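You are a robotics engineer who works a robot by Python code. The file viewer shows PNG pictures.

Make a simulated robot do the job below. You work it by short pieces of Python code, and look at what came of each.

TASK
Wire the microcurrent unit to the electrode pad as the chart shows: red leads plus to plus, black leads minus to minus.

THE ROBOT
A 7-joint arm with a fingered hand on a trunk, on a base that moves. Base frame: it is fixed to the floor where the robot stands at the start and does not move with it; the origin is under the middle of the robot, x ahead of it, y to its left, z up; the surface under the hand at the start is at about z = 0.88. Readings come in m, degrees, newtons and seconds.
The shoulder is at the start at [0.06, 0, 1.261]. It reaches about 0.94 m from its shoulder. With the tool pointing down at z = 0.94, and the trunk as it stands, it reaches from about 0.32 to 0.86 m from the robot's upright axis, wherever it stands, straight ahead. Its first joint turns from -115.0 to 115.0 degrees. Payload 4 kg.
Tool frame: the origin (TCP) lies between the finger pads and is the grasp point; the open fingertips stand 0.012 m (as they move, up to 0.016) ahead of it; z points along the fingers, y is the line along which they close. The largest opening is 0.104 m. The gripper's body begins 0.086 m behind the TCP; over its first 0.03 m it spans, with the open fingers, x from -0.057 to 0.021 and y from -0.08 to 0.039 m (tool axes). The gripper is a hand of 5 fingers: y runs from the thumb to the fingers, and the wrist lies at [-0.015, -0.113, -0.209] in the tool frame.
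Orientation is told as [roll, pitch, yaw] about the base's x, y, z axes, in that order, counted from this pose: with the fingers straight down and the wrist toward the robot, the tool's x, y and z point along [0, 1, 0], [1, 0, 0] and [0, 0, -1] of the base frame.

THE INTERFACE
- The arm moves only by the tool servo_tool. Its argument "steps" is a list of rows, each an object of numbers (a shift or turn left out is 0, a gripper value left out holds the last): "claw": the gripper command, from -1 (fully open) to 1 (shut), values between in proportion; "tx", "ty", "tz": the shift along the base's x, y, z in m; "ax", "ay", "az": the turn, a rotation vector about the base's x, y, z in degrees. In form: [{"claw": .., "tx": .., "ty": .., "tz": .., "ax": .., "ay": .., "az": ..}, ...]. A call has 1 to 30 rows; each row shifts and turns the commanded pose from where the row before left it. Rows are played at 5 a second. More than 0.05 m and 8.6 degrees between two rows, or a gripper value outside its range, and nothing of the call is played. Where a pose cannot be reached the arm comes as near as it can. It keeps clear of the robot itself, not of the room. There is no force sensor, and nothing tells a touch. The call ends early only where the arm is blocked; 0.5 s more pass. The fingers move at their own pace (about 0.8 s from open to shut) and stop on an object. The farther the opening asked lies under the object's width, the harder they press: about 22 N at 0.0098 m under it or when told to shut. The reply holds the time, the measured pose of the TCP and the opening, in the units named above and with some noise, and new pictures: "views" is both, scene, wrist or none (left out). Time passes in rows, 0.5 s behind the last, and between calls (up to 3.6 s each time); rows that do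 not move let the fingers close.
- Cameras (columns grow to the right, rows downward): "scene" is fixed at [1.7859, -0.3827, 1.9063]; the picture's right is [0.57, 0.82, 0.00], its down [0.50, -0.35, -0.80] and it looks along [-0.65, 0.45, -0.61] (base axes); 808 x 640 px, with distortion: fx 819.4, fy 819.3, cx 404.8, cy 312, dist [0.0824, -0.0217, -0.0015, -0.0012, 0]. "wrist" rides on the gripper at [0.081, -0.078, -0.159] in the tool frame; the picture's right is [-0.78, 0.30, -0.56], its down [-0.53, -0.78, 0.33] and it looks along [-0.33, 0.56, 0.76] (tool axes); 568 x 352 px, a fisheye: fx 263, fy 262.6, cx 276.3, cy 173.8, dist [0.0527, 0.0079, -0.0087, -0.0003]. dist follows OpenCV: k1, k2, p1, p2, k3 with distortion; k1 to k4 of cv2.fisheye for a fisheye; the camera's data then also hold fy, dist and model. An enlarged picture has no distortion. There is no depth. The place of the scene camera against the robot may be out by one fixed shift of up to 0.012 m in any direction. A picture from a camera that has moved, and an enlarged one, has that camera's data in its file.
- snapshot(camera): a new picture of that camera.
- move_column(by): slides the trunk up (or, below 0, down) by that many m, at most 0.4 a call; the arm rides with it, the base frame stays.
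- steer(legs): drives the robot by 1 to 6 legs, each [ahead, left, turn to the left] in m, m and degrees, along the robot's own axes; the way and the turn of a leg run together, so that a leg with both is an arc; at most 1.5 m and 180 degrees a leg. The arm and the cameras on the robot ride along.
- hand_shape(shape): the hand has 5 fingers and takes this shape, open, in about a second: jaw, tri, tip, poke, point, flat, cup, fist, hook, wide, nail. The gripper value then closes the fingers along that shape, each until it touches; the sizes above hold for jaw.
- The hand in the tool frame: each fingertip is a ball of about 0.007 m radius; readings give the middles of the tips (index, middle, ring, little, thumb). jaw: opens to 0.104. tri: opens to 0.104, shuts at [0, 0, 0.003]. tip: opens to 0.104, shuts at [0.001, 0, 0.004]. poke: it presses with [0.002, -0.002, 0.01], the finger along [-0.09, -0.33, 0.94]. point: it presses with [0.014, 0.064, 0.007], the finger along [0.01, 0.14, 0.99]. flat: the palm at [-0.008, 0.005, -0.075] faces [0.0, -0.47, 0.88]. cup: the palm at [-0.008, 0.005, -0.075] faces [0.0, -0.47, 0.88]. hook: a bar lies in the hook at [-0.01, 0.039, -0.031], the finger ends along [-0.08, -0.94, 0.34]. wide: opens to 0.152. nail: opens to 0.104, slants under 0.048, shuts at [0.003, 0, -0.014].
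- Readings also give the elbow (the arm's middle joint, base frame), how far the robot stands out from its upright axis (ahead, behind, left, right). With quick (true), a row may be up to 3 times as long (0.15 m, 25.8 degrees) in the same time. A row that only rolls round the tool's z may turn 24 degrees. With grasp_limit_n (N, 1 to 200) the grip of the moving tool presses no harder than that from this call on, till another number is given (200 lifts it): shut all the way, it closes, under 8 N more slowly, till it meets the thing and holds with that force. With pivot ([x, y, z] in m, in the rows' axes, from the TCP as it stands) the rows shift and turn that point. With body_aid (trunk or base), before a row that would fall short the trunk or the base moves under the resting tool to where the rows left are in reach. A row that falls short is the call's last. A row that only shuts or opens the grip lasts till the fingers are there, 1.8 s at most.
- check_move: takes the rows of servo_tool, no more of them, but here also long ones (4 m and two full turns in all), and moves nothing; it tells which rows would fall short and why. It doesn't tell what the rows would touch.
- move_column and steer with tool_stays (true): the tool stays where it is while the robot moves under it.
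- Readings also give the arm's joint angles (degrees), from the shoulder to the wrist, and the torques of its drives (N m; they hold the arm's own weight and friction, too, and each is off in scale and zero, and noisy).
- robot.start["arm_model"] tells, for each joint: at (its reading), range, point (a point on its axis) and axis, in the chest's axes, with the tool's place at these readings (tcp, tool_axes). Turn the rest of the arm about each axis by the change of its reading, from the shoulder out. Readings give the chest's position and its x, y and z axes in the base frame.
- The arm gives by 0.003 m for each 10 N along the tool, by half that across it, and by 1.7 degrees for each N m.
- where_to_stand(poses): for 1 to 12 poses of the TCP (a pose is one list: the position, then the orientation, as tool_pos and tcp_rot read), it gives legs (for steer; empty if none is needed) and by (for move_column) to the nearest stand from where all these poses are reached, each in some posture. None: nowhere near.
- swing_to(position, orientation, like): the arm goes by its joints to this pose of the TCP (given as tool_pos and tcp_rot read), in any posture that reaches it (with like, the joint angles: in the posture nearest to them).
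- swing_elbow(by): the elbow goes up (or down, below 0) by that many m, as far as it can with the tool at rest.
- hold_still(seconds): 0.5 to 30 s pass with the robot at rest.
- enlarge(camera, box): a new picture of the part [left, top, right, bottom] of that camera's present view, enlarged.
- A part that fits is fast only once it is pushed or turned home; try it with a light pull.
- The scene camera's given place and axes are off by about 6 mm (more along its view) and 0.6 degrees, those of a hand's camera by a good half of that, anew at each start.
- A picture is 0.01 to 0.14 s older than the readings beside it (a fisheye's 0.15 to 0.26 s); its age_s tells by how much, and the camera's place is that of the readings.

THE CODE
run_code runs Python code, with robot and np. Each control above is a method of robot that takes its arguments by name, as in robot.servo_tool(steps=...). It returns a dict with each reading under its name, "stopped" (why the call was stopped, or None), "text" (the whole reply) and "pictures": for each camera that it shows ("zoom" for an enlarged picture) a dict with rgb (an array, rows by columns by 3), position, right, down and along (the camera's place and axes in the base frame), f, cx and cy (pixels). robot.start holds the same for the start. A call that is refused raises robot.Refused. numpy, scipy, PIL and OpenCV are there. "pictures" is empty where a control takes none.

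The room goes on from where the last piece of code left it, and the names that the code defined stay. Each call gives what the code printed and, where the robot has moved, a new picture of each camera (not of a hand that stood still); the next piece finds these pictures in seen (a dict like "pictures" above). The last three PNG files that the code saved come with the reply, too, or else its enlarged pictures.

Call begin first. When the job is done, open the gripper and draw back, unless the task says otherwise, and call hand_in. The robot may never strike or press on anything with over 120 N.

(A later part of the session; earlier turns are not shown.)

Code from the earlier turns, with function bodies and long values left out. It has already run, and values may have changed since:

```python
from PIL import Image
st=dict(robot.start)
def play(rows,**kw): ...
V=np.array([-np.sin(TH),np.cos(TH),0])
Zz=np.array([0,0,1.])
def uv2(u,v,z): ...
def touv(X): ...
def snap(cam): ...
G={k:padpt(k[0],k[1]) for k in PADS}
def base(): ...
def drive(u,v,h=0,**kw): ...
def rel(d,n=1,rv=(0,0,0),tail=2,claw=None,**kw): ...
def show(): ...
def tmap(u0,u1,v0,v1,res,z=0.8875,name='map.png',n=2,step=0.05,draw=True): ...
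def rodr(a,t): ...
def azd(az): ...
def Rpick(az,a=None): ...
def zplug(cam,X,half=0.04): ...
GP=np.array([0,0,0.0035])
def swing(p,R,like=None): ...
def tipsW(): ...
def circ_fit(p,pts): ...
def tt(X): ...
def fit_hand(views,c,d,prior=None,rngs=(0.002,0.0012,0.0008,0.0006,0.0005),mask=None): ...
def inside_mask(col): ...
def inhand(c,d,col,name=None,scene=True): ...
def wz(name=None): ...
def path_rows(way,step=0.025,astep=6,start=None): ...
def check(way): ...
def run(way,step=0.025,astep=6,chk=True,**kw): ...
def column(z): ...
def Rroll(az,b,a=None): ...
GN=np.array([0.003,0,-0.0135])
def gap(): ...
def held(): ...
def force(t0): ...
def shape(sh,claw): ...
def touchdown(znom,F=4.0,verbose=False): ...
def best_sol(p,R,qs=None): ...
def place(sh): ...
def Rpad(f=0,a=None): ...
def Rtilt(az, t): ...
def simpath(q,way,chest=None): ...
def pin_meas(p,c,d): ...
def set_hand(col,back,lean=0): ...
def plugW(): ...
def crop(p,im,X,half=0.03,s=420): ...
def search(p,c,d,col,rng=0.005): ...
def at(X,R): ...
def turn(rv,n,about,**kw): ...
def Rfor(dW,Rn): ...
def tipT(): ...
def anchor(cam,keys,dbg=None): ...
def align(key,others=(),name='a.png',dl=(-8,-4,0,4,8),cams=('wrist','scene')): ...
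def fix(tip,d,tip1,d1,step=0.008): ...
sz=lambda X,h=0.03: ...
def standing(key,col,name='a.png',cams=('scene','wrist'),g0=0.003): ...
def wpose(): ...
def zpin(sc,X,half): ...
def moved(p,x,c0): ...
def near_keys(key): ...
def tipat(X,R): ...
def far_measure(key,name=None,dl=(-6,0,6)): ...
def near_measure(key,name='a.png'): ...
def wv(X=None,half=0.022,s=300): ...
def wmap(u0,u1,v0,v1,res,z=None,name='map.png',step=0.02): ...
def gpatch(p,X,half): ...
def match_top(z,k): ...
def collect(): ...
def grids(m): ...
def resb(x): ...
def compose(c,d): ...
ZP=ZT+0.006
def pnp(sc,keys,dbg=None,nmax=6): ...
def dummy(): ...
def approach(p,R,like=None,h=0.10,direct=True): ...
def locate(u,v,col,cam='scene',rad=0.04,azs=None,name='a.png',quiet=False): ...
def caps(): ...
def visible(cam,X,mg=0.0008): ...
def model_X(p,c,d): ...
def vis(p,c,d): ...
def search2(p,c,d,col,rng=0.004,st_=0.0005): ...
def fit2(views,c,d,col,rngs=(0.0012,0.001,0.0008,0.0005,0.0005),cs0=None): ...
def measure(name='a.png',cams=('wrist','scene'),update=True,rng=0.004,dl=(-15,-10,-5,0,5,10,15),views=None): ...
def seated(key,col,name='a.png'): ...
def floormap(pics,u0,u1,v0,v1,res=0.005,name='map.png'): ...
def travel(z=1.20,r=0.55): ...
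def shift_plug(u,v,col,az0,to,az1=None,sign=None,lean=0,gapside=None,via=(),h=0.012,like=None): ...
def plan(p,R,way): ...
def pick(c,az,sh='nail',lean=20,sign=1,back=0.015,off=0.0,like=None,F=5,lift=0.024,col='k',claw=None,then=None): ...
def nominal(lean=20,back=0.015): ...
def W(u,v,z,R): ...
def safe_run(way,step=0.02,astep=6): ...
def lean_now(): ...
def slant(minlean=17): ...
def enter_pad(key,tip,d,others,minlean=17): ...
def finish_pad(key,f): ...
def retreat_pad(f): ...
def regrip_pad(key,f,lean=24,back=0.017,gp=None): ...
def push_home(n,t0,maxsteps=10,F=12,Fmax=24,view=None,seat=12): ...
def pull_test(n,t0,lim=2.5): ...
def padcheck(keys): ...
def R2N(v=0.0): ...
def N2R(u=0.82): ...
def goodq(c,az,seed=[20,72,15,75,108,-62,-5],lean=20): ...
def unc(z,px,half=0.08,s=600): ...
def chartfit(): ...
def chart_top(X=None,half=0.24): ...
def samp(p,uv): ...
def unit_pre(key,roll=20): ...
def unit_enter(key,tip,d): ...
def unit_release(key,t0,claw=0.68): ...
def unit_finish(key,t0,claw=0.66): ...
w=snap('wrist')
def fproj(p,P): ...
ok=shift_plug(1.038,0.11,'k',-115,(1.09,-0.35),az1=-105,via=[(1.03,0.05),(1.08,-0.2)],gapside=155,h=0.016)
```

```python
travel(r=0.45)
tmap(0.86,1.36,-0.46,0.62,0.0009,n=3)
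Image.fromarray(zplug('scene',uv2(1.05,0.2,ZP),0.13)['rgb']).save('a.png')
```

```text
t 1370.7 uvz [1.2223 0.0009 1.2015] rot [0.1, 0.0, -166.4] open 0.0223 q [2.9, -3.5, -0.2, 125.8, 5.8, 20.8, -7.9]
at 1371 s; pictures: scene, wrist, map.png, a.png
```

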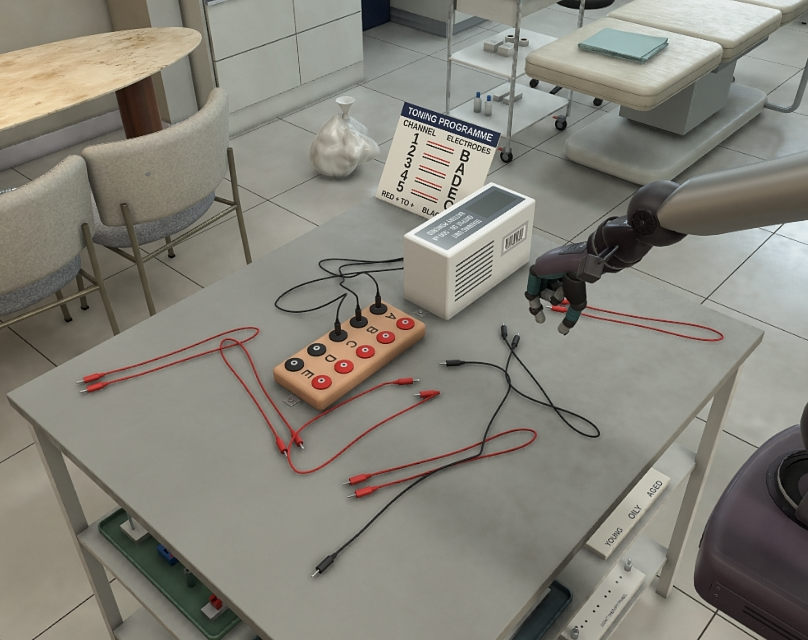

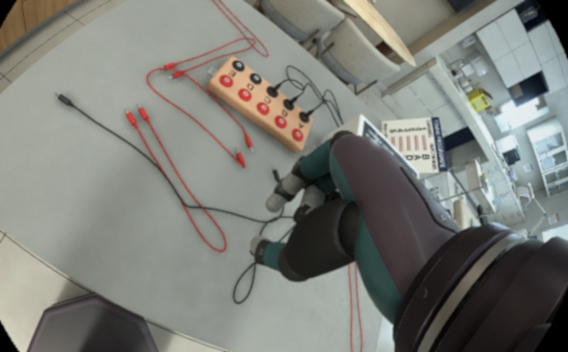

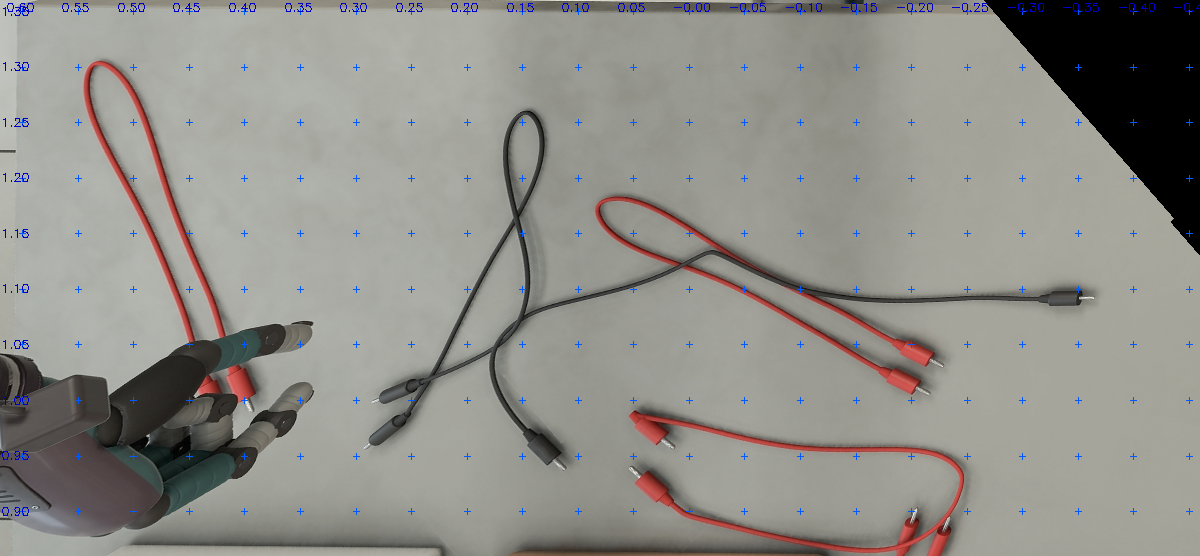

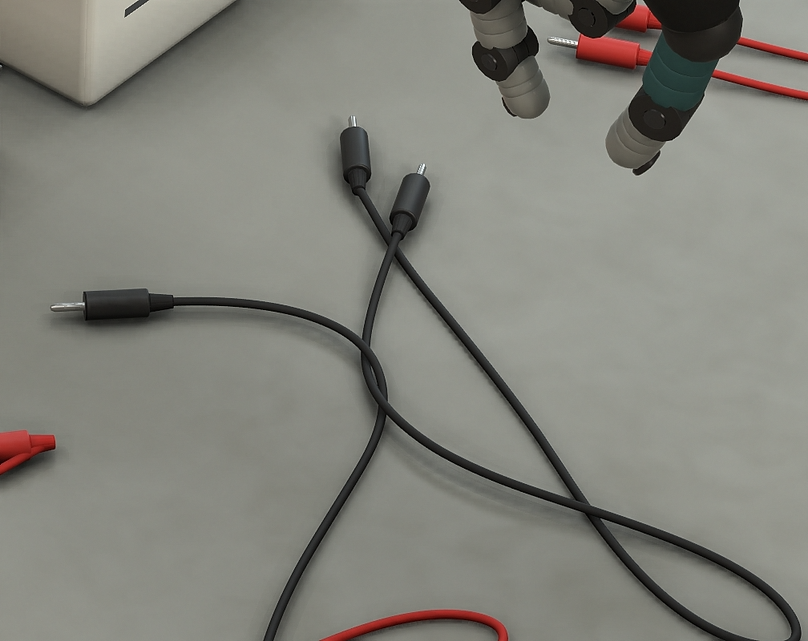

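```python
drive(1.67,0.16,180)
ok=shift_plug(0.955,0.127,'k',-138,(1.12,0.285),az1=85,sign=-1,via=[(0.955,0.15,0.93),(0.97,0.22,0.935),(1.04,0.27,0.93)],h=0.016)
print(ok); rel(0.15*Zz+0.1*V,5); tmap(0.86,1.36,-0.2,0.62,0.0009,n=2)
Image.fromarray(zplug('scene',uv2(1.07,0.2,ZP),0.13)['rgb']).save('a.png')
```

```text
base [   1.664    0.166 -179.8  ] out [0.492, 0.276, 0.276, 0.277]
scene plug mid [0.9562 0.131 ] az -135.1 score 1.20 err 0.04
no plan
False
at 1374 s; pictures: scene, wrist, map.png, a.png
```

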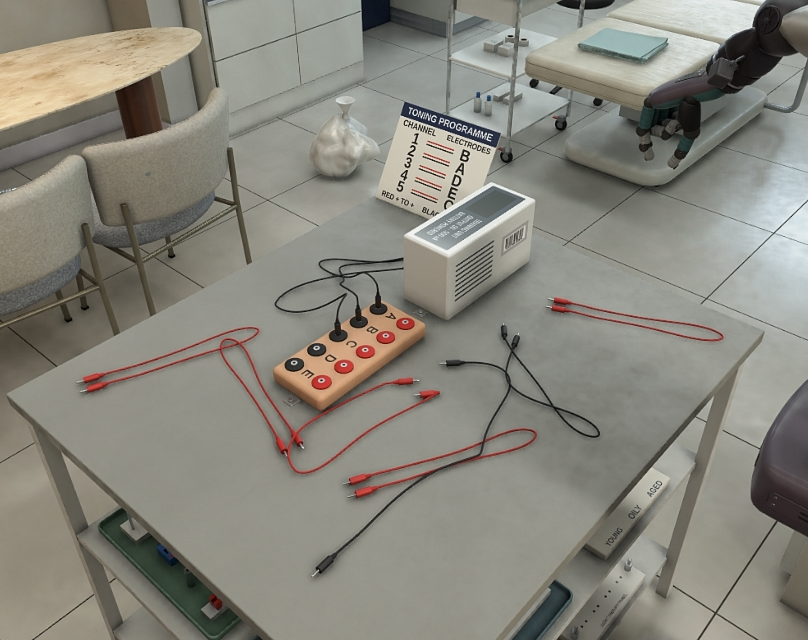

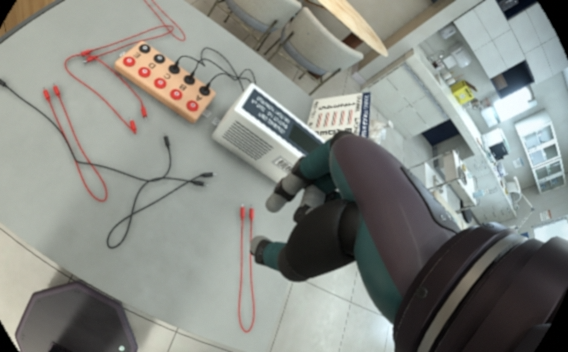

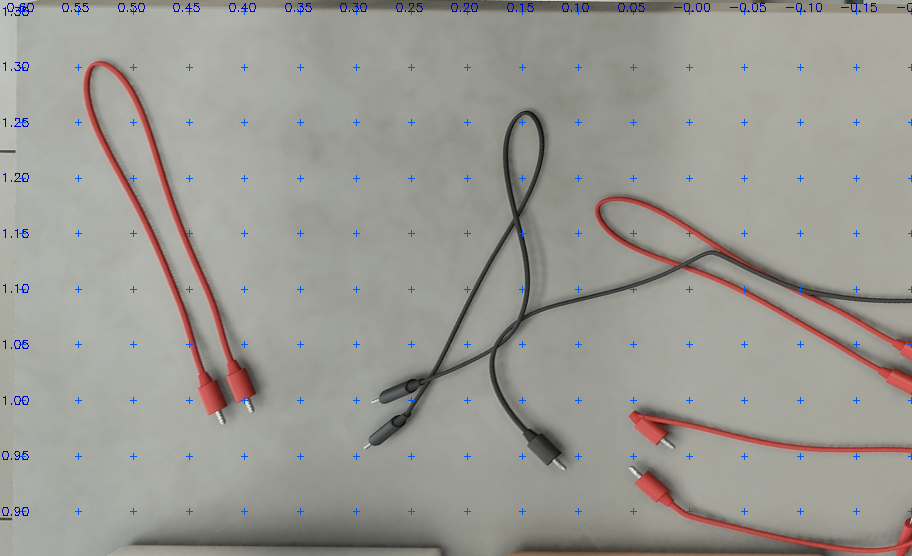

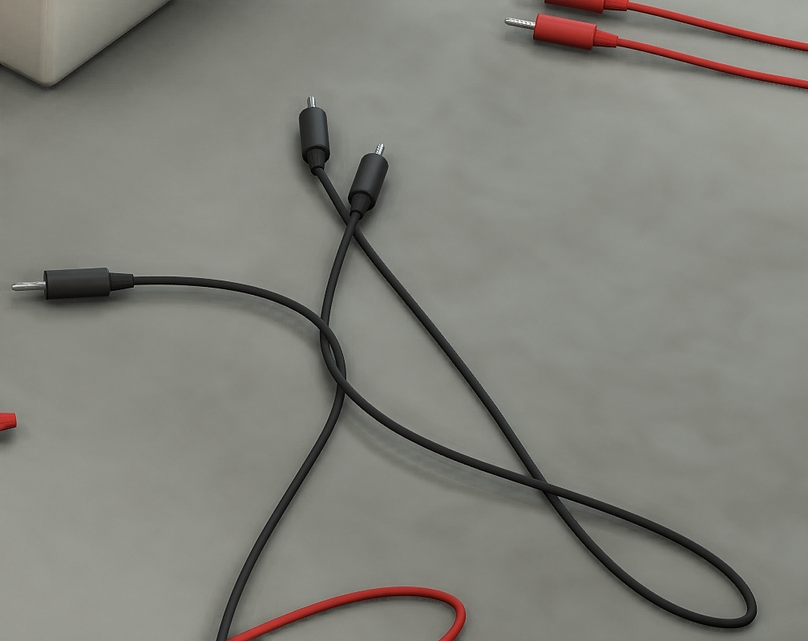

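```python
def shift2(u,v,col,az0,to,az1=None,sign=None,lean=0,gapside=None,via=(),h=0.014,rad=0.01,up=0.07):
    c,az,sc=locate(u,v,col,'scene',rad,azs=az0+np.arange(-30,31,6),name=None)
    if sc<0.8: print('not found'); return False
    az1=az if az1 is None else az1; daz=(az1-az+180)%360-180; pts=list(via)+[to]
    sg=[1,-1] if abs((az-90-base()[2]+180)%360-180)<90 else [-1,1]
    for sign in (sg if sign is None else [sign]):
        a0=az if sign>0 else az+180; R=Rpick(a0,lean); way=[]
        for i,q in enumerate(pts):
            Ri=Rpick(a0+daz*min(1,(i+1)/max(1,len(pts)-1)),lean); way.append((uv2(q[0],q[1],(q[2] if len(q)>2 else ZP+0.002+h))-Ri@GP,Ri))
        like=plan(c-0.013*azd(az)-R@GP,R,way)
        if like is not None: break
    else: print('no plan'); return False
    off=0 if gapside is None else -0.0015*np.sign(azd(gapside)@R[:,1])
    if not pick(c,az,'tip',lean,sign,back=0.013,off=off,lift=h,col=col,like=like): return False
    ok=safe_run(way,step=0.02)
    if ok or held():
        if ok: rel((0.8935-st['tool_pos'][2])*Zz,3); play([{'claw':0.6},{},{}]); rel(up*Zz,3)
    return ok
ok=shift2(0.956,0.131,'k',-135,(1.11,0.285),az1=110,sign=1,via=[(0.955,0.15,0.93),(0.97,0.22,0.935),(1.04,0.27,0.93)],h=0.016)
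print(ok)
if ok:
    rel(0.15*Zz+0.1*V,5); tmap(0.86,1.36,-0.2,0.62,0.0009,n=2)
    Image.fromarray(zplug('scene',uv2(1.07,0.2,ZP),0.13)['rgb']).save('a.png')
```

```text
scene plug mid [0.9561 0.1311] az -135.3 score 1.26 err 0.05
plan 12 [-17.  72. -11.  65. -45.  31.  97.] [ -9.  78. -33.  57.  16.  84. 145.] 13 0.0 1.24
plan 11 [-27.  76. -30.  65. -11.  26.  78.] [-11.  80. -38.  57.  20.  85. 143.] 13 0.0 1.24
t 1378.0 uvz [0.9554 0.1301 1.178 ] rot [-0.1, 0.2, 148.1] open 0.0223 q [-13.6, 43.0, -5.5, 66.1, -33.1, 53.5, 71.8]
t 1379.7 uvz [0.9576 0.1331 0.9908] rot [0.2, -0.3, 148.1] open 0.0223 q [-17.4, 59.7, -11.9, 71.6, -38.8, 34.6, 88.3]
t 1382.1 uvz [0.9747 0.1497 0.9352] rot [0.1, 0.2, 148.1] open 0.017 q [-17.3, 64.3, -13.8, 74.3, -42.3, 28.1, 94.3]
scene plug mid [0.9561 0.1311] az -135.1 score 1.26 err 0.05
wrist plug mid [0.9567 0.1297] az -134.8 score 1.26 err 0.17
t 1383.6 uvz [0.9553 0.1291 0.9089] rot [-0.2, -0.3, 148.8] open 0.017 q [-18.2, 70.4, -13.3, 66.7, -41.2, 30.5, 94.4]
touch [(0.8933, np.float64(0.2)), (0.8924, np.float64(2.8)), (0.892, np.float64(4.2))]
gap 0.022 0.0208 open 0.0036
t 1398.2 uvz [1.1104 0.285  0.9085] rot [-0.1, 0.1, 33.6] open 0.0015 q [1.4, 74.0, -10.2, 57.2, -6.2, 82.3, 155.4]
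True
at 1404 s; pictures: scene, wrist, w.png, map.png, a.png
```

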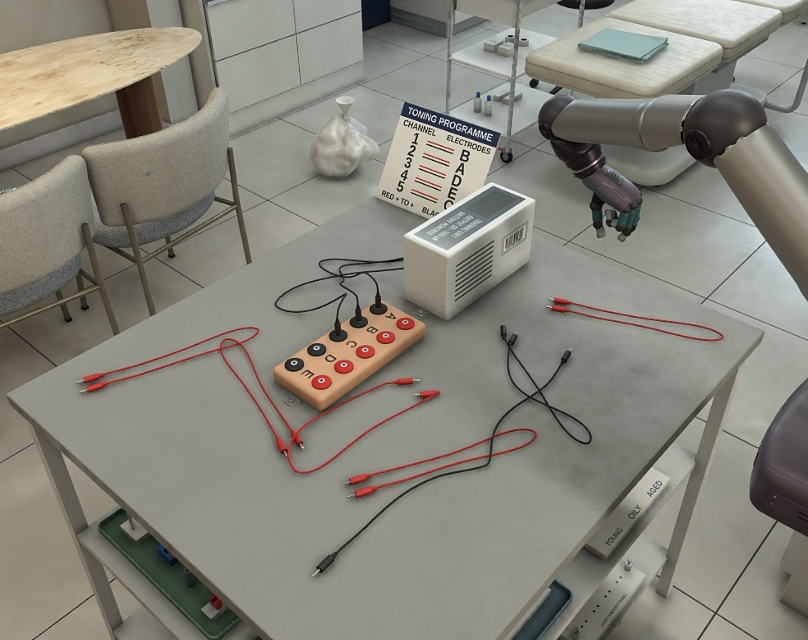

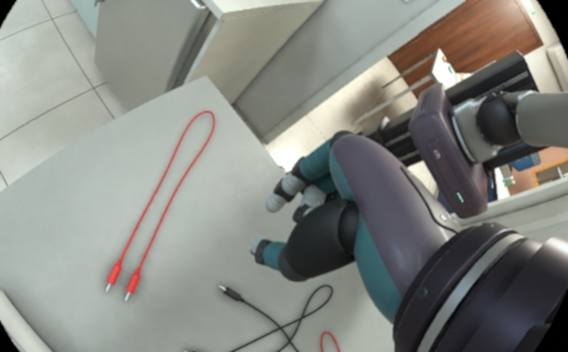

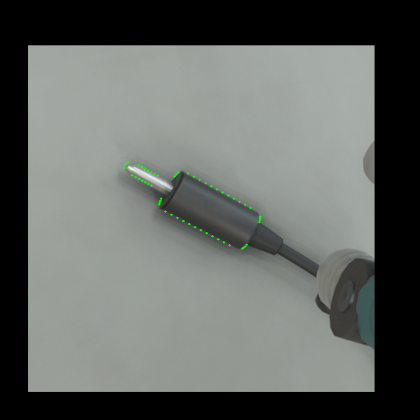

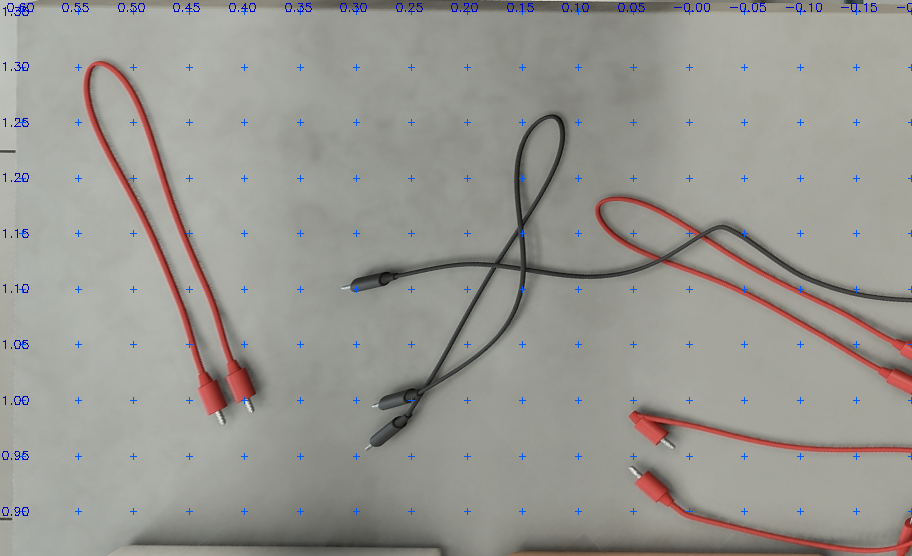

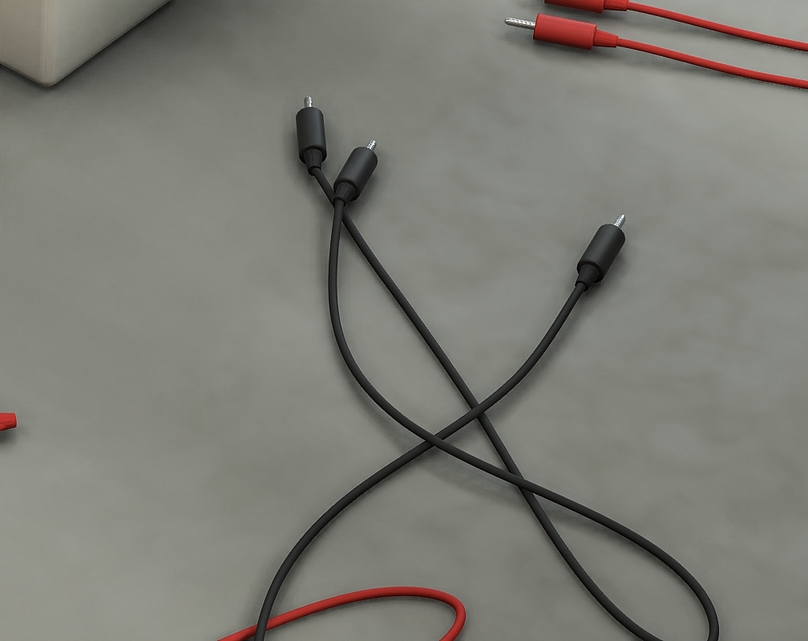

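```python
travel(r=0.5); drive(1.66,0.08,180)
ok=shift2(1.0,0.262,'k',105,(1.24,-0.17),az1=-150,sign=-1,via=[(1.0,0.22,0.935),(1.06,0.06,0.94),(1.2,-0.08,0.92)],gapside=195,h=0.016)
print(ok)
if ok:
    travel(r=0.5); tmap(0.86,1.36,-0.46,0.62,0.0009,n=2)
```

```text
t 1408.9 uvz [1.1632 0.1653 1.1998] rot [0.2, 0.1, -166.3] open 0.0205 q [8.3, 5.8, 6.2, 116.6, 2.7, 20.9, -4.6]
base [   1.664    0.082 -179.7  ] out [0.548, 0.276, 0.276, 0.276]
scene plug mid [1.0015 0.2616] az 106.1 score 1.26 err 0.07
plan 24 [ 32.  70.  11.  72.  53.  19. -94.] [   5.   66.   33.   93.    9.   37. -114.] 50 0.0 1.37
plan 24 [ 17.  70. -13.  72. -97. -32.  74.] [ -35.   61.  -20.   93. -111.  -60.   29.] 46 0.0 1.36
t 1412.9 uvz [1.002  0.2621 1.1796] rot [0.2, 0.1, -150.5] open 0.0205 q [23.2, 39.1, -2.7, 72.9, 36.9, 44.6, -62.1]
t 1414.6 uvz [1.0023 0.2606 0.9908] rot [-0.3, 0.0, -150.5] open 0.0205 q [29.9, 56.9, 8.5, 77.4, 45.4, 24.3, -81.4]
t 1417.2 uvz [0.9947 0.2857 0.9342] rot [0.1, 0.0, -150.0] open 0.0183 q [32.9, 66.0, 10.5, 70.2, 44.7, 24.2, -85.1]
scene plug mid [1.0014 0.2616] az 106.0 score 1.23 err 0.08
wrist plug mid [1.0018 0.2597] az 106.4 score 1.14 err 0.08
t 1418.6 uvz [1.0007 0.2585 0.9072] rot [0.2, 0.1, -150.6] open 0.0183 q [33.0, 68.0, 13.7, 73.3, 47.3, 18.3, -89.1]
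touch [(0.8939, np.float64(1.2)), (0.8927, np.float64(1.2)), (0.8926, np.float64(2.7)), (0.8914, np.float64(5.1))]
gap 0.0217 0.022 open 0.0074
t 1435.4 uvz [ 1.2414 -0.1682  0.9088] rot [-0.1, -0.2, -46.3] open 0.0076 q [0.9, 63.2, 27.4, 94.4, 19.0, 37.3, -121.9]
True
t 1444.6 uvz [1.1634 0.0786 1.202 ] rot [-0.2, 0.0, -166.0] open 0.0197 q [2.8, 5.0, -0.1, 117.5, 5.6, 20.6, -7.9]
at 1445 s; pictures: scene, wrist, w.png, map.png
```

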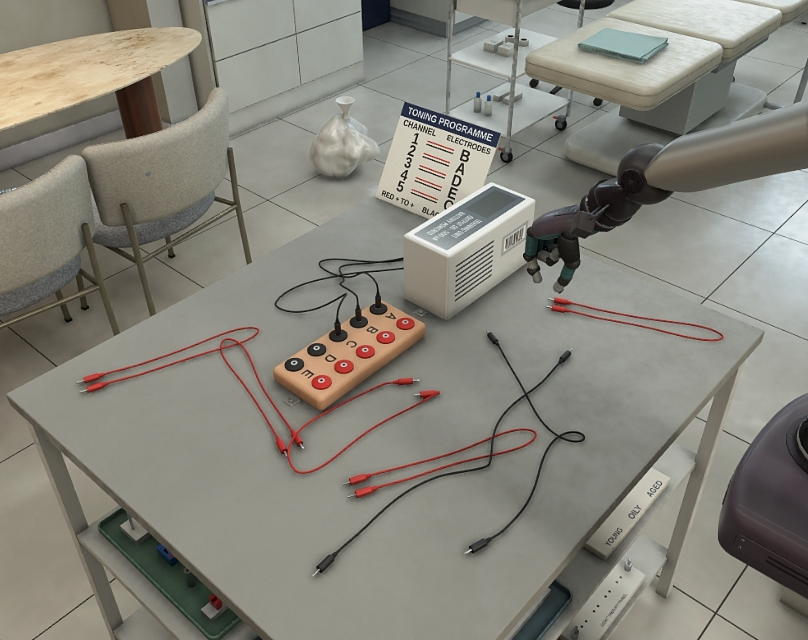

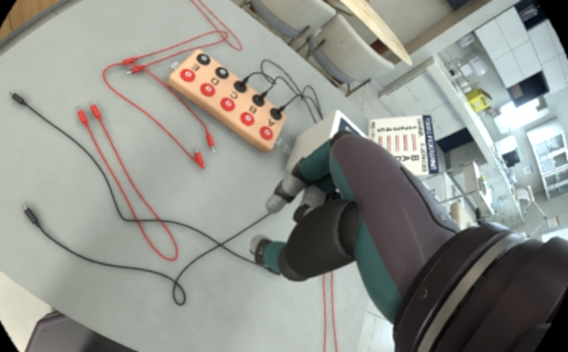

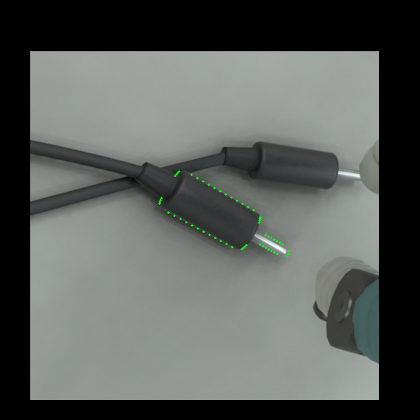

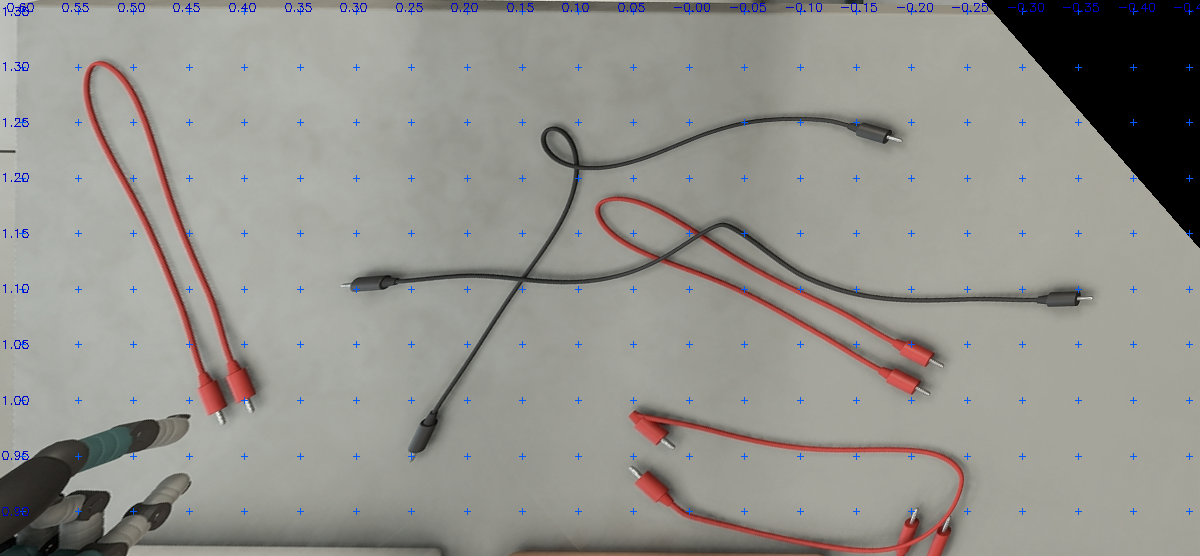

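```python
ok=shift2(1.105,0.285,'k',95,(1.04,-0.06),az1=-130,sign=-1,via=[(1.08,0.24,0.935),(1.02,0.12,0.94),(1.035,0.0,0.92)],h=0.016)
print(ok)
if ok:
    travel(r=0.5)
    ok=shift2(0.967,0.24,'k',160,(1.18,-0.26),az1=-100,via=[(0.98,0.2,0.93),(1.05,0.02,0.94),(1.16,-0.12,0.93)],h=0.016,rad=0.02)
    print(ok)
if ok:
    travel(r=0.5); tmap(0.86,1.36,-0.46,0.62,0.0009,n=2)
```

```text
scene plug mid [1.1054 0.2869] az 94.7 score 1.30 err 0.10
plan 22 [  17.   63.  -18.   95.  112.   34. -131.] [  -0.   88.   27.   29.   -0.   90. -132.] 23 0.0 1.26
plan 21 [ 57.  68.  34.  95.  32.  -4. -86.] [   2.   89.   33.   29.   -7.   90. -131.] 23 0.0 1.26
t 1447.7 uvz [1.1055 0.2858 1.1803] rot [0.2, 0.2, -162.1] open 0.0197 q [16.6, 25.9, -18.8, 95.3, 49.8, 38.8, -69.8]
t 1449.4 uvz [1.1053 0.2889 0.9906] rot [-0.1, 0.0, -161.7] open 0.0197 q [32.6, 46.2, 2.0, 99.7, 81.9, 19.5, -112.4]
t 1451.3 uvz [1.1032 0.3105 0.9363] rot [-0.1, 0.0, -161.7] open 0.0182 q [36.4, 55.4, 3.8, 94.6, 89.6, 19.4, -124.2]
scene plug mid [1.1055 0.2868] az 94.7 score 1.27 err 0.09
wrist plug mid [1.106  0.2841] az 94.3 score 1.25 err 0.09
t 1452.8 uvz [1.1059 0.2873 0.9038] rot [0.1, -0.2, -162.0] open 0.0182 q [35.0, 58.9, 5.0, 96.1, 107.0, 18.4, -140.9]
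touch [(0.8956, np.float64(-0.7)), (0.8926, np.float64(-2.4)), (0.8923, np.float64(1.5)), (0.8924, np.float64(3.6)), (0.8922, np.float64(5.3))]
gap 0.0222 0.0216 open 0.0039
t 1469.0 uvz [ 1.0409 -0.0594  0.9093] rot [-0.1, 0.0, -26.9] open 0.0056 q [-6.0, 85.1, 1.9, 31.7, 24.4, 90.0, -138.9]
True
t 1478.5 uvz [1.1648 0.078  1.1999] rot [-0.1, 0.1, -166.3] open 0.0216 q [2.6, 5.0, -0.3, 117.5, 5.1, 20.7, -7.0]
scene plug mid [0.9688 0.2404] az 154.1 score 1.30 err 0.09
plan -85 [  16.   90.  -34.   31. -104.  -75.   68.] [ -45.   84.  -35.   44. -123.  -94.   23.] 0 0.085 1.18
plan -95 [ 32.  90.  30.  31.   7.  64. -99.] [ -17.   85.   40.   44.  -15.   85. -131.] 0 0.095 1.18
plan 14 [ -1.  95. -38.  19.   4.  83. 114.] [-72.  66. -34.  93. -21.  12.  91.] 40 0.0 1.29
plan 14 [ 11.  95.  40.  19. 105. -90. -56.] [-34.  61.  18.  93.  87. -43. -48.] 36 0.0 1.29
t 1482.5 uvz [0.969  0.2408 1.1799] rot [-0.2, -0.1, 77.5] open 0.0216 q [-1.8, 68.4, -33.8, 22.8, -5.0, 101.2, 101.0]
t 1484.1 uvz [0.9703 0.239  0.9908] rot [0.2, 0.1, 77.5] open 0.0216 q [-4.3, 79.5, -31.9, 33.8, -3.1, 82.3, 110.9]
t 1486.5 uvz [0.9899 0.2322 0.9339] rot [0.0, 0.0, 78.0] open 0.0189 q [-6.7, 81.4, -31.4, 41.2, -2.7, 74.6, 113.9]
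scene plug mid [0.9687 0.2405] az 153.8 score 1.24 err 0.10
wrist plug mid [0.9697 0.2384] az 154.4 score 1.29 err 0.14
t 1488.0 uvz [0.9701 0.2379 0.906 ] rot [0.1, 0.0, 77.5] open 0.0189 q [-2.3, 90.0, -31.1, 25.9, -2.3, 80.6, 114.6]
touch [(0.8953, np.float64(-0.9)), (0.8936, np.float64(-0.3)), (0.893, np.float64(-0.6)), (0.8926, np.float64(0.8)), (0.8925, np.float64(3.4)), (0.8909, np.float64(7.1))]
gap 0.0211 0.0218 open 0.007
t 1505.0 uvz [ 1.1808 -0.2599  0.9101] rot [-0.4, 0.1, -176.7] open 0.0092 q [-72.0, 65.1, -32.6, 93.5, -24.7, 13.2, 94.3]
True
t 1514.7 uvz [1.1653 0.0775 1.1995] rot [0.0, 0.2, -166.4] open 0.021 q [2.8, 4.9, 0.0, 117.4, 4.7, 20.9, -6.6]
at 1515 s; pictures: scene, wrist, w.png, map.png
```

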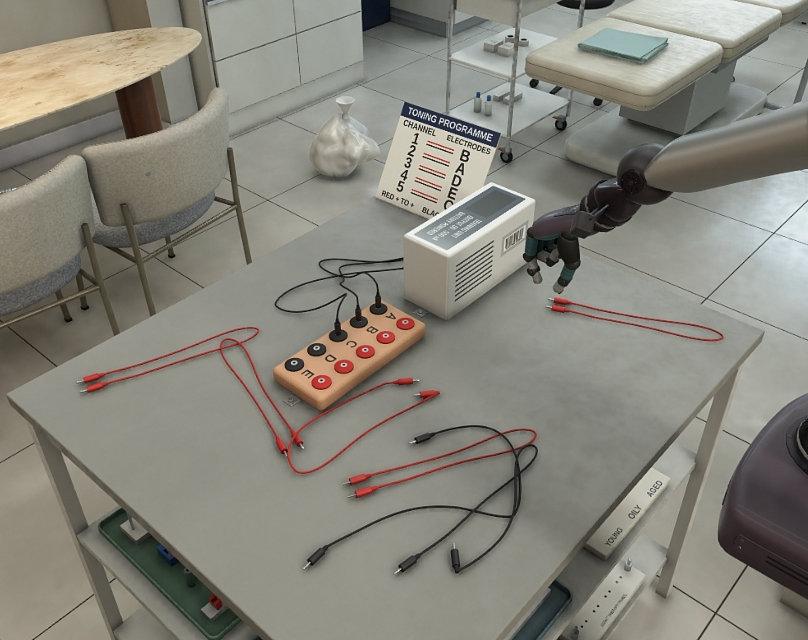

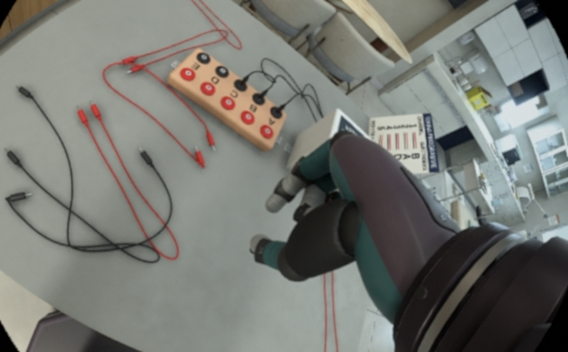

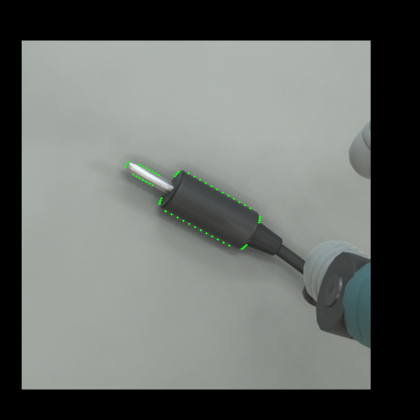

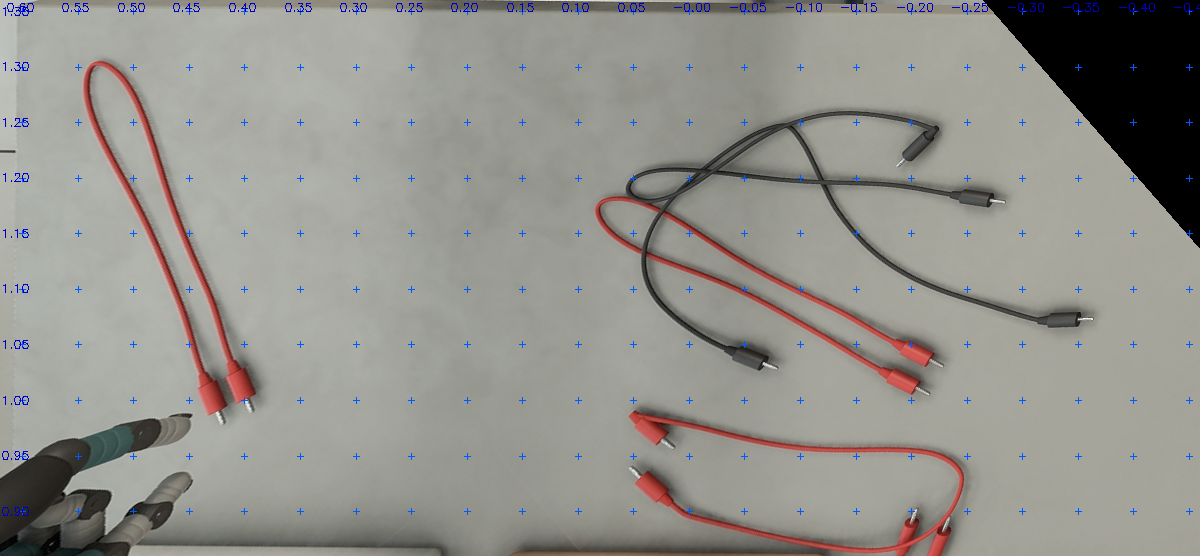

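```python
Image.fromarray(zplug('scene',uv2(1.2,-0.04,ZP),0.11)['rgb']).save('a.png')
wmap(1.1,1.3,-0.16,0.1,0.0004,name='b.png',step=0.05)
```

```text
at 1515 s; pictures: a.png, b.png
```

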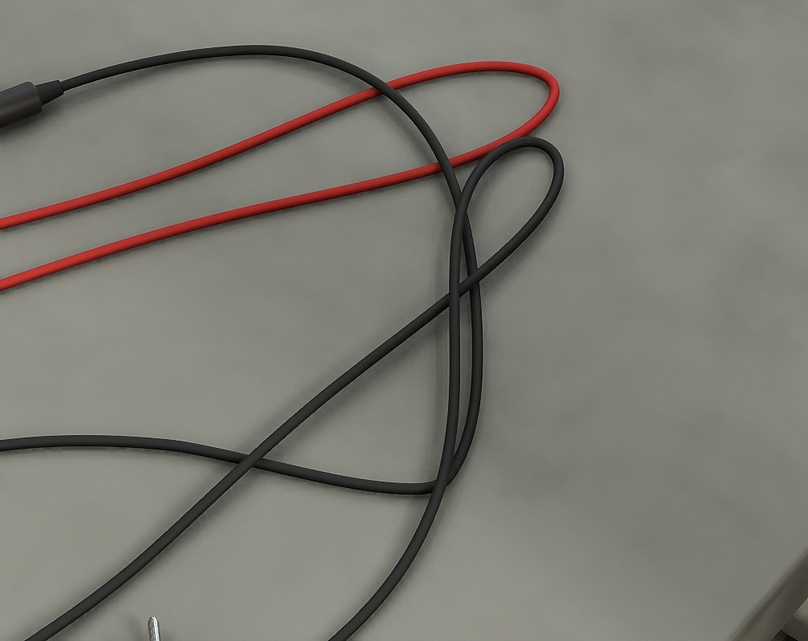

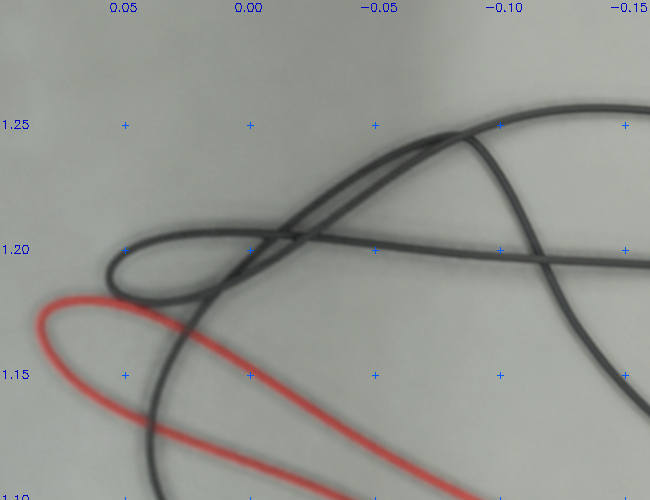

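```python
drive(1.665,0.17,180)
ok=shift2(1.012,0.402,'r',-165,(1.28,0.02),az1=-90,via=[(1.01,0.35,0.91),(1.12,0.22,0.915),(1.26,0.10,0.91)],gapside=100,h=0.016,rad=0.008)
print(ok)
if ok:
    travel(r=0.5); tmap(0.86,1.36,-0.46,0.62,0.0009,n=2)
```

```text
base [   1.664    0.167 -179.9  ] out [0.543, 0.276, 0.276, 0.276]
scene plug mid [1.0137 0.4042] az -156.9 score 1.29 err 0.09
plan 16 [ 24.  71.  15.  71.  99. -40. -68.] [-14.  54.  18. 132.  36. -48. -14.] 17 0.0 1.38
plan 16 [  5.  71. -16.  71. -43.  25.  96.] [-55.  55. -22. 132.  14. -33.  33.] 17 0.0 1.38
t 1520.7 uvz [1.0132 0.4039 1.1815] rot [0.2, 0.0, 126.4] open 0.021 q [37.0, 44.9, 38.7, 72.0, 113.4, -63.1, -95.6]
t 1522.4 uvz [1.0145 0.4048 0.9862] rot [0.0, 0.1, 126.9] open 0.021 q [32.4, 61.1, 29.0, 76.6, 98.0, -49.3, -75.6]
t 1524.6 uvz [1.0372 0.4136 0.9346] rot [0.0, 0.1, 126.4] open 0.0182 q [32.4, 64.7, 25.3, 79.4, 92.1, -45.1, -67.7]
scene plug mid [1.0137 0.4041] az -157.2 score 1.30 err 0.08
wrist plug mid [1.0161 0.4012] az -157.2 score 1.29 err 0.01
t 1526.0 uvz [1.0136 0.4037 0.9074] rot [-0.1, -0.2, 126.4] open 0.0182 q [29.4, 70.2, 25.0, 72.8, 92.0, -46.2, -68.0]
touch [(0.8955, np.float64(-0.6)), (0.895, np.float64(-0.5)), (0.8915, np.float64(-1.0)), (0.8913, np.float64(0.2)), (0.8912, np.float64(3.0)), (0.891, np.float64(5.2))]
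gap 0.0225 0.0208 open 0.0048
t 1542.4 uvz [1.2804 0.0201 0.9077] rot [-0.2, 0.3, -166.6] open 0.005 q [12.1, 67.1, 42.7, 132.6, 38.8, -64.7, -39.6]
True
t 1552.8 uvz [1.1635 0.1655 1.1999] rot [0.3, 0.1, -166.2] open 0.0224 q [9.5, 5.4, 7.0, 117.1, 3.8, 20.6, -6.0]
at 1553 s; pictures: scene, wrist, w.png, map.png
```

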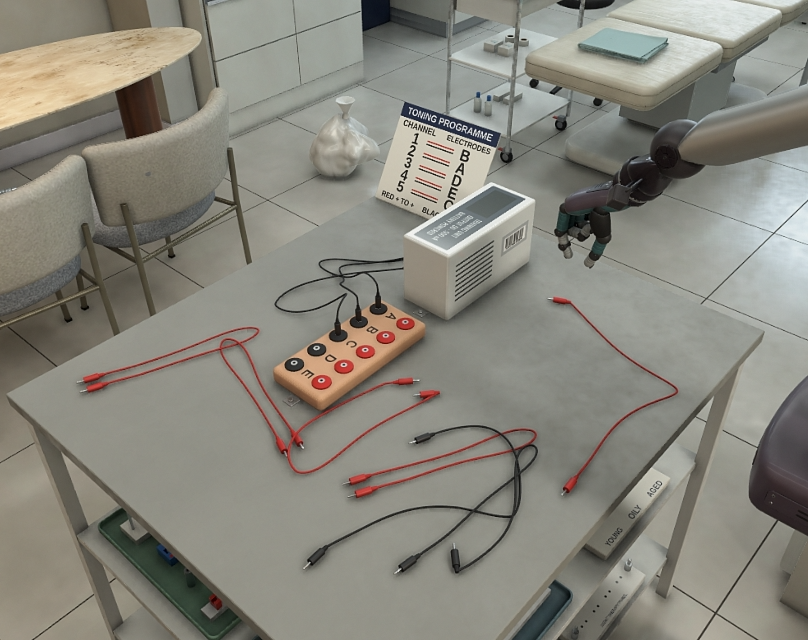

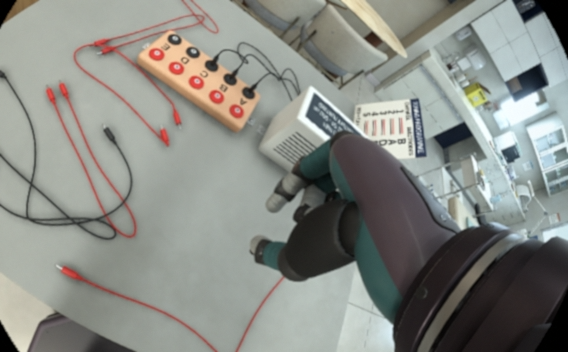

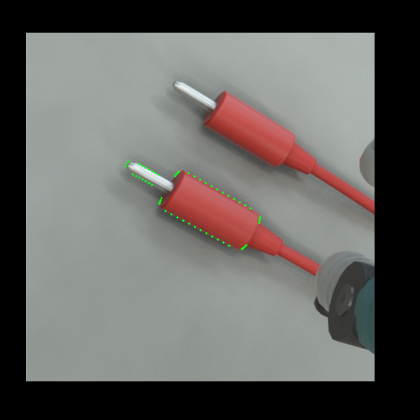

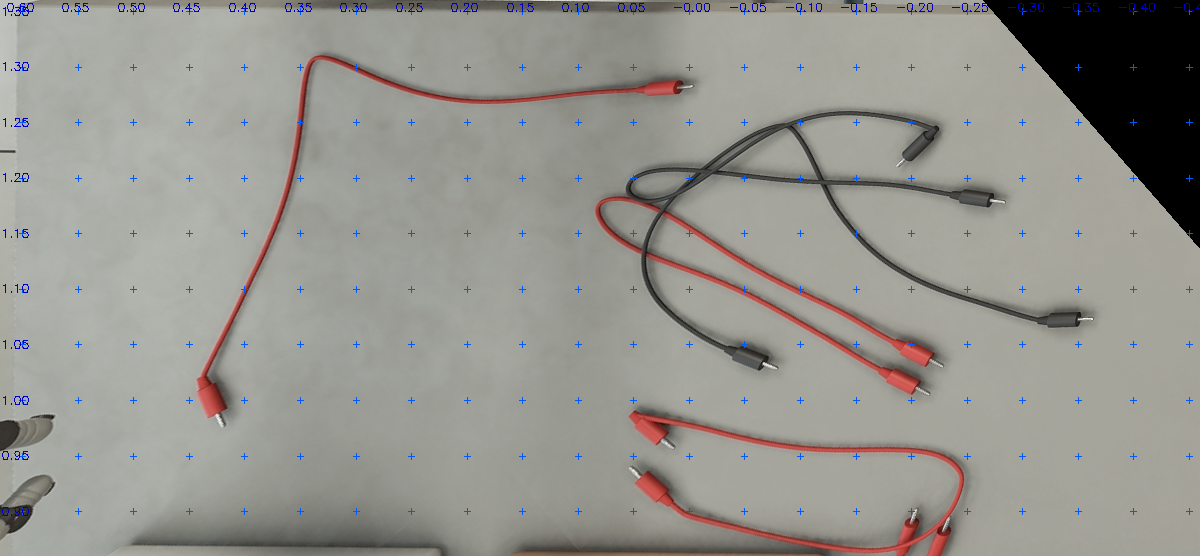

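```python
drive(1.71,0.17,180); drive(1.71,-0.83,180); drive(1.70,-0.83,90); drive(0.92,-0.80,90); drive(0.92,-0.76,90)
c1,az1,s1=locate(1.183,-0.257,'k',rad=0.015,azs=np.arange(-130,-60,6),name='a.png')
def padway(c,az,key,f,turn=-1,zt=1.04):
    """lift, turn the pin to heading f the given way round, tilt down over the socket"""
    nominal(); Rp=Rpad(f,20); u0,v0=touv(c-0.015*azd(az))[:2]; u1,v1=touv(G[key]-0.06*azd(f))[:2]
    da=(f-az)%360 if turn>0 else -((az-f)%360); n=max(1,int(np.ceil(abs(da)/60)))
    way=[W(u0,v0,0.96,Rpick(az,20))]
    for i in range(1,n+1):
        s=i/(n+1); way.append(W(u0+(u1-u0)*s,v0+(v1-v0)*s,zt,Rpick(az+da*i/n,20)))
    return way+[W(u1,v1,zt,Rp),(tipat(G[key]+0.03*Zz,Rp),Rp)]
for f in (60,80):
  for tn in (-1,1):
    way=padway(c1,az1,'Dk',f,tn); Rk=Rpick(az1,20); print(f,tn); plan(c1-0.015*azd(az1)-Rk@GN,Rk,way)
```

```text
base [   1.709    0.171 -179.7  ] out [0.546, 0.276, 0.276, 0.276]
base [   1.704   -0.816 -180.3  ] out [0.546, 0.276, 0.276, 0.276]
base [ 1.702 -0.832 91.7  ] out [0.546, 0.276, 0.276, 0.276]
base [ 0.929 -0.796 89.3  ] out [0.546, 0.276, 0.276, 0.276]
base [ 0.922 -0.759 89.1  ] out [0.547, 0.276, 0.276, 0.276]
scene plug mid [ 1.182  -0.2581] az -98.0 score 1.28 err 0.15
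60 -1
plan -235 [  25.   91.  -37.   37. -121.  -98.   51.] [-48.  78. -41.  90. 164.  44. 138.] 0 0.235 1.27
plan -237 [  44.   89.   24.   37.   -0.   89. -112.] [-45.  76. -35.  90. 164.  45. 132.] 0 0.238 1.29
60 1
plan -3 [ 55. 102.  76.  37. 127. -97.  84.] [-28.  69. -12.  86.  14. -47. -73.] 2 0.0 1.2
plan -139 [  25.   91.  -37.   37. -121.  -98.   51.] [ -64.  104.  -74.   86. -164.   34. -172.] 0 0.103 1.05
80 -1
plan 23 [  44.   89.   24.   37.   -0.   89. -112.] [-20.  69. -13.  87. -21. -54. -57.] 24 0.0 1.29
plan -39 [  25.   91.  -37.   37. -121.  -98.   51.] [-48.  88. -56.  87.  -5. -62. -18.] 14 0.0 1.0
80 1
plan -3 [ 55. 102.  76.  37. 127. -97.  84.] [-20.  69. -13.  87. -21. -54. -57.] 2 0.0 1.2
plan -79 [  25.   91.  -37.   37. -121.  -98.   51.] [ -55.  135. -109.   87. -161.   55. -142.] 0 0.025 0.99
at 1570 s; pictures: scene, wrist, a.png
```

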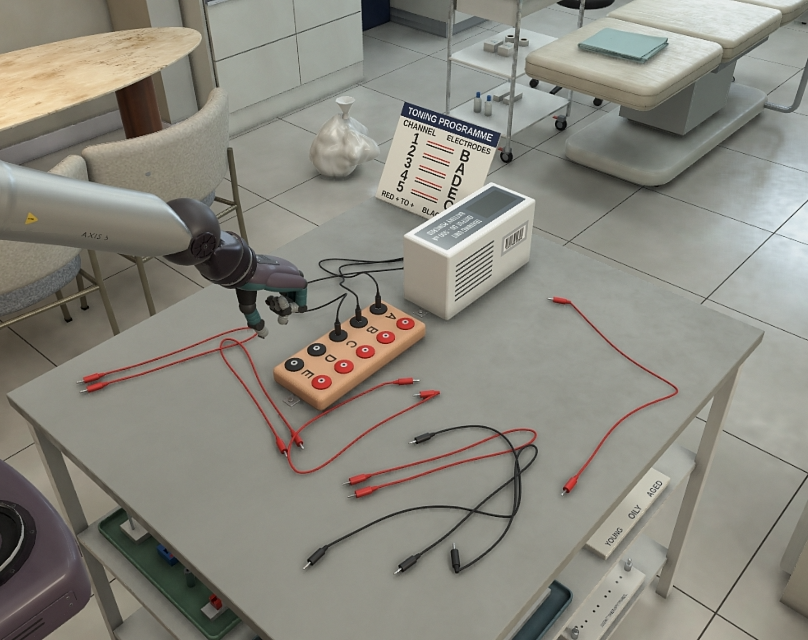

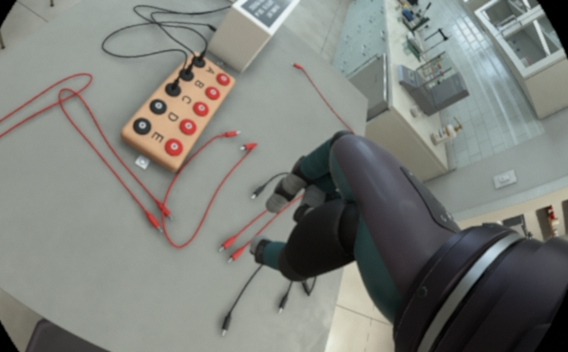

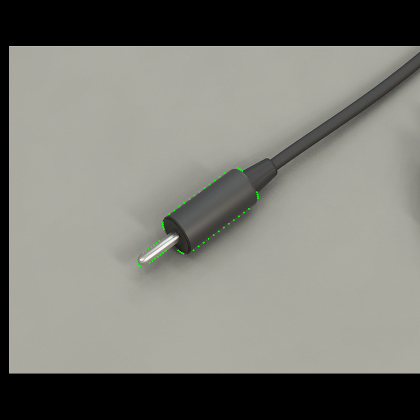

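```python
Rp=Rpad(80,20); nominal(); Rk=Rpick(az1,20)
way=[W(1.18,-0.26,0.98,Rk),W(1.08,-0.28,1.04,Rpick(-140,20)),W(0.85,-0.25,1.02,Rpick(-180,20)),W(0.63,-0.22,0.99,Rpick(-185,20)),W(0.69,-0.16,1.04,Rpick(-240,20)),W(0.73,-0.13,1.04,Rpick(-280,20)),W(0.752,-0.09,1.04,Rp),(tipat(G['Dk']+0.03*Zz,Rp),Rp)]
ok=pick(c1,az1,then=way)
if ok: ok=safe_run(way)
if ok: tip,d=align('Dk',['Dr','Ek'],dl=(-15,-10,-5,0,5,10,15))
```

```text
plan 23 [  44.   89.   24.   37.   -0.   89. -112.] [-20.  69. -13.  87. -21. -54. -57.] 24 0.0 1.3
plan -42 [  25.   91.  -37.   37. -121.  -98.   51.] [-50.  90. -59.  87.  -4. -62. -15.] 14 0.0 0.99
t 1573.6 uvz [ 1.183  -0.2575  1.1796] rot [20.0, -0.2, -174.5] open 0.0224 q [46.2, 58.3, 26.5, 45.2, 7.4, 109.1, -100.9]
t 1575.4 uvz [ 1.1788 -0.2584  0.9731] rot [20.0, -0.2, -174.5] open 0.0224 q [45.6, 74.9, 23.4, 48.8, 3.0, 90.9, -109.1]
t 1580.0 uvz [ 1.1882 -0.2337  0.9163] rot [20.0, 0.4, -174.4] open 0.0221 q [41.4, 86.9, 22.6, 32.5, 2.0, 94.6, -109.9]
scene plug mid [ 1.182 -0.258] az -97.9 score 1.28 err 0.17
wrist plug mid [ 1.1824 -0.2593] az -98.6 score 1.24 err 0.12
t 1581.5 uvz [ 1.1833 -0.2574  0.8905] rot [20.1, 0.4, -174.8] open 0.0221 q [44.0, 85.5, 22.1, 41.2, 1.6, 88.1, -111.6]
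touch [(0.8772, np.float64(-0.3)), (0.8754, np.float64(-0.5)), (0.8732, np.float64(0.0)), (0.8733, np.float64(2.4)), (0.8731, np.float64(6.4))]
gap 0.0223 0.0222 open 0.0067
t 1612.8 uvz [ 0.7678 -0.0194  0.9789] rot [-70.3, -0.2, -176.4] open 0.0063 q [-11.9, 67.8, -2.1, 86.8, -23.6, -51.5, -65.6]
front [19.7 -2.4 -8.9] lean 7.8 side -3.2 back 17.1 off [-0.2  2.   2.3] skew 0.9 ['20/30+3', '20/22+0'] gap 0.0214
   tip-socket uvz mm [ 6.2 -2.4 26.7] axis [ 0.015 -0.212 -0.977] skew 0.7 [('Dk', array([0. , 0. , 0.1])), ('Dk', array([-0.1,  0. ,  0.1]))]
at 1613 s; pictures: scene, wrist, w.png, a.png
```

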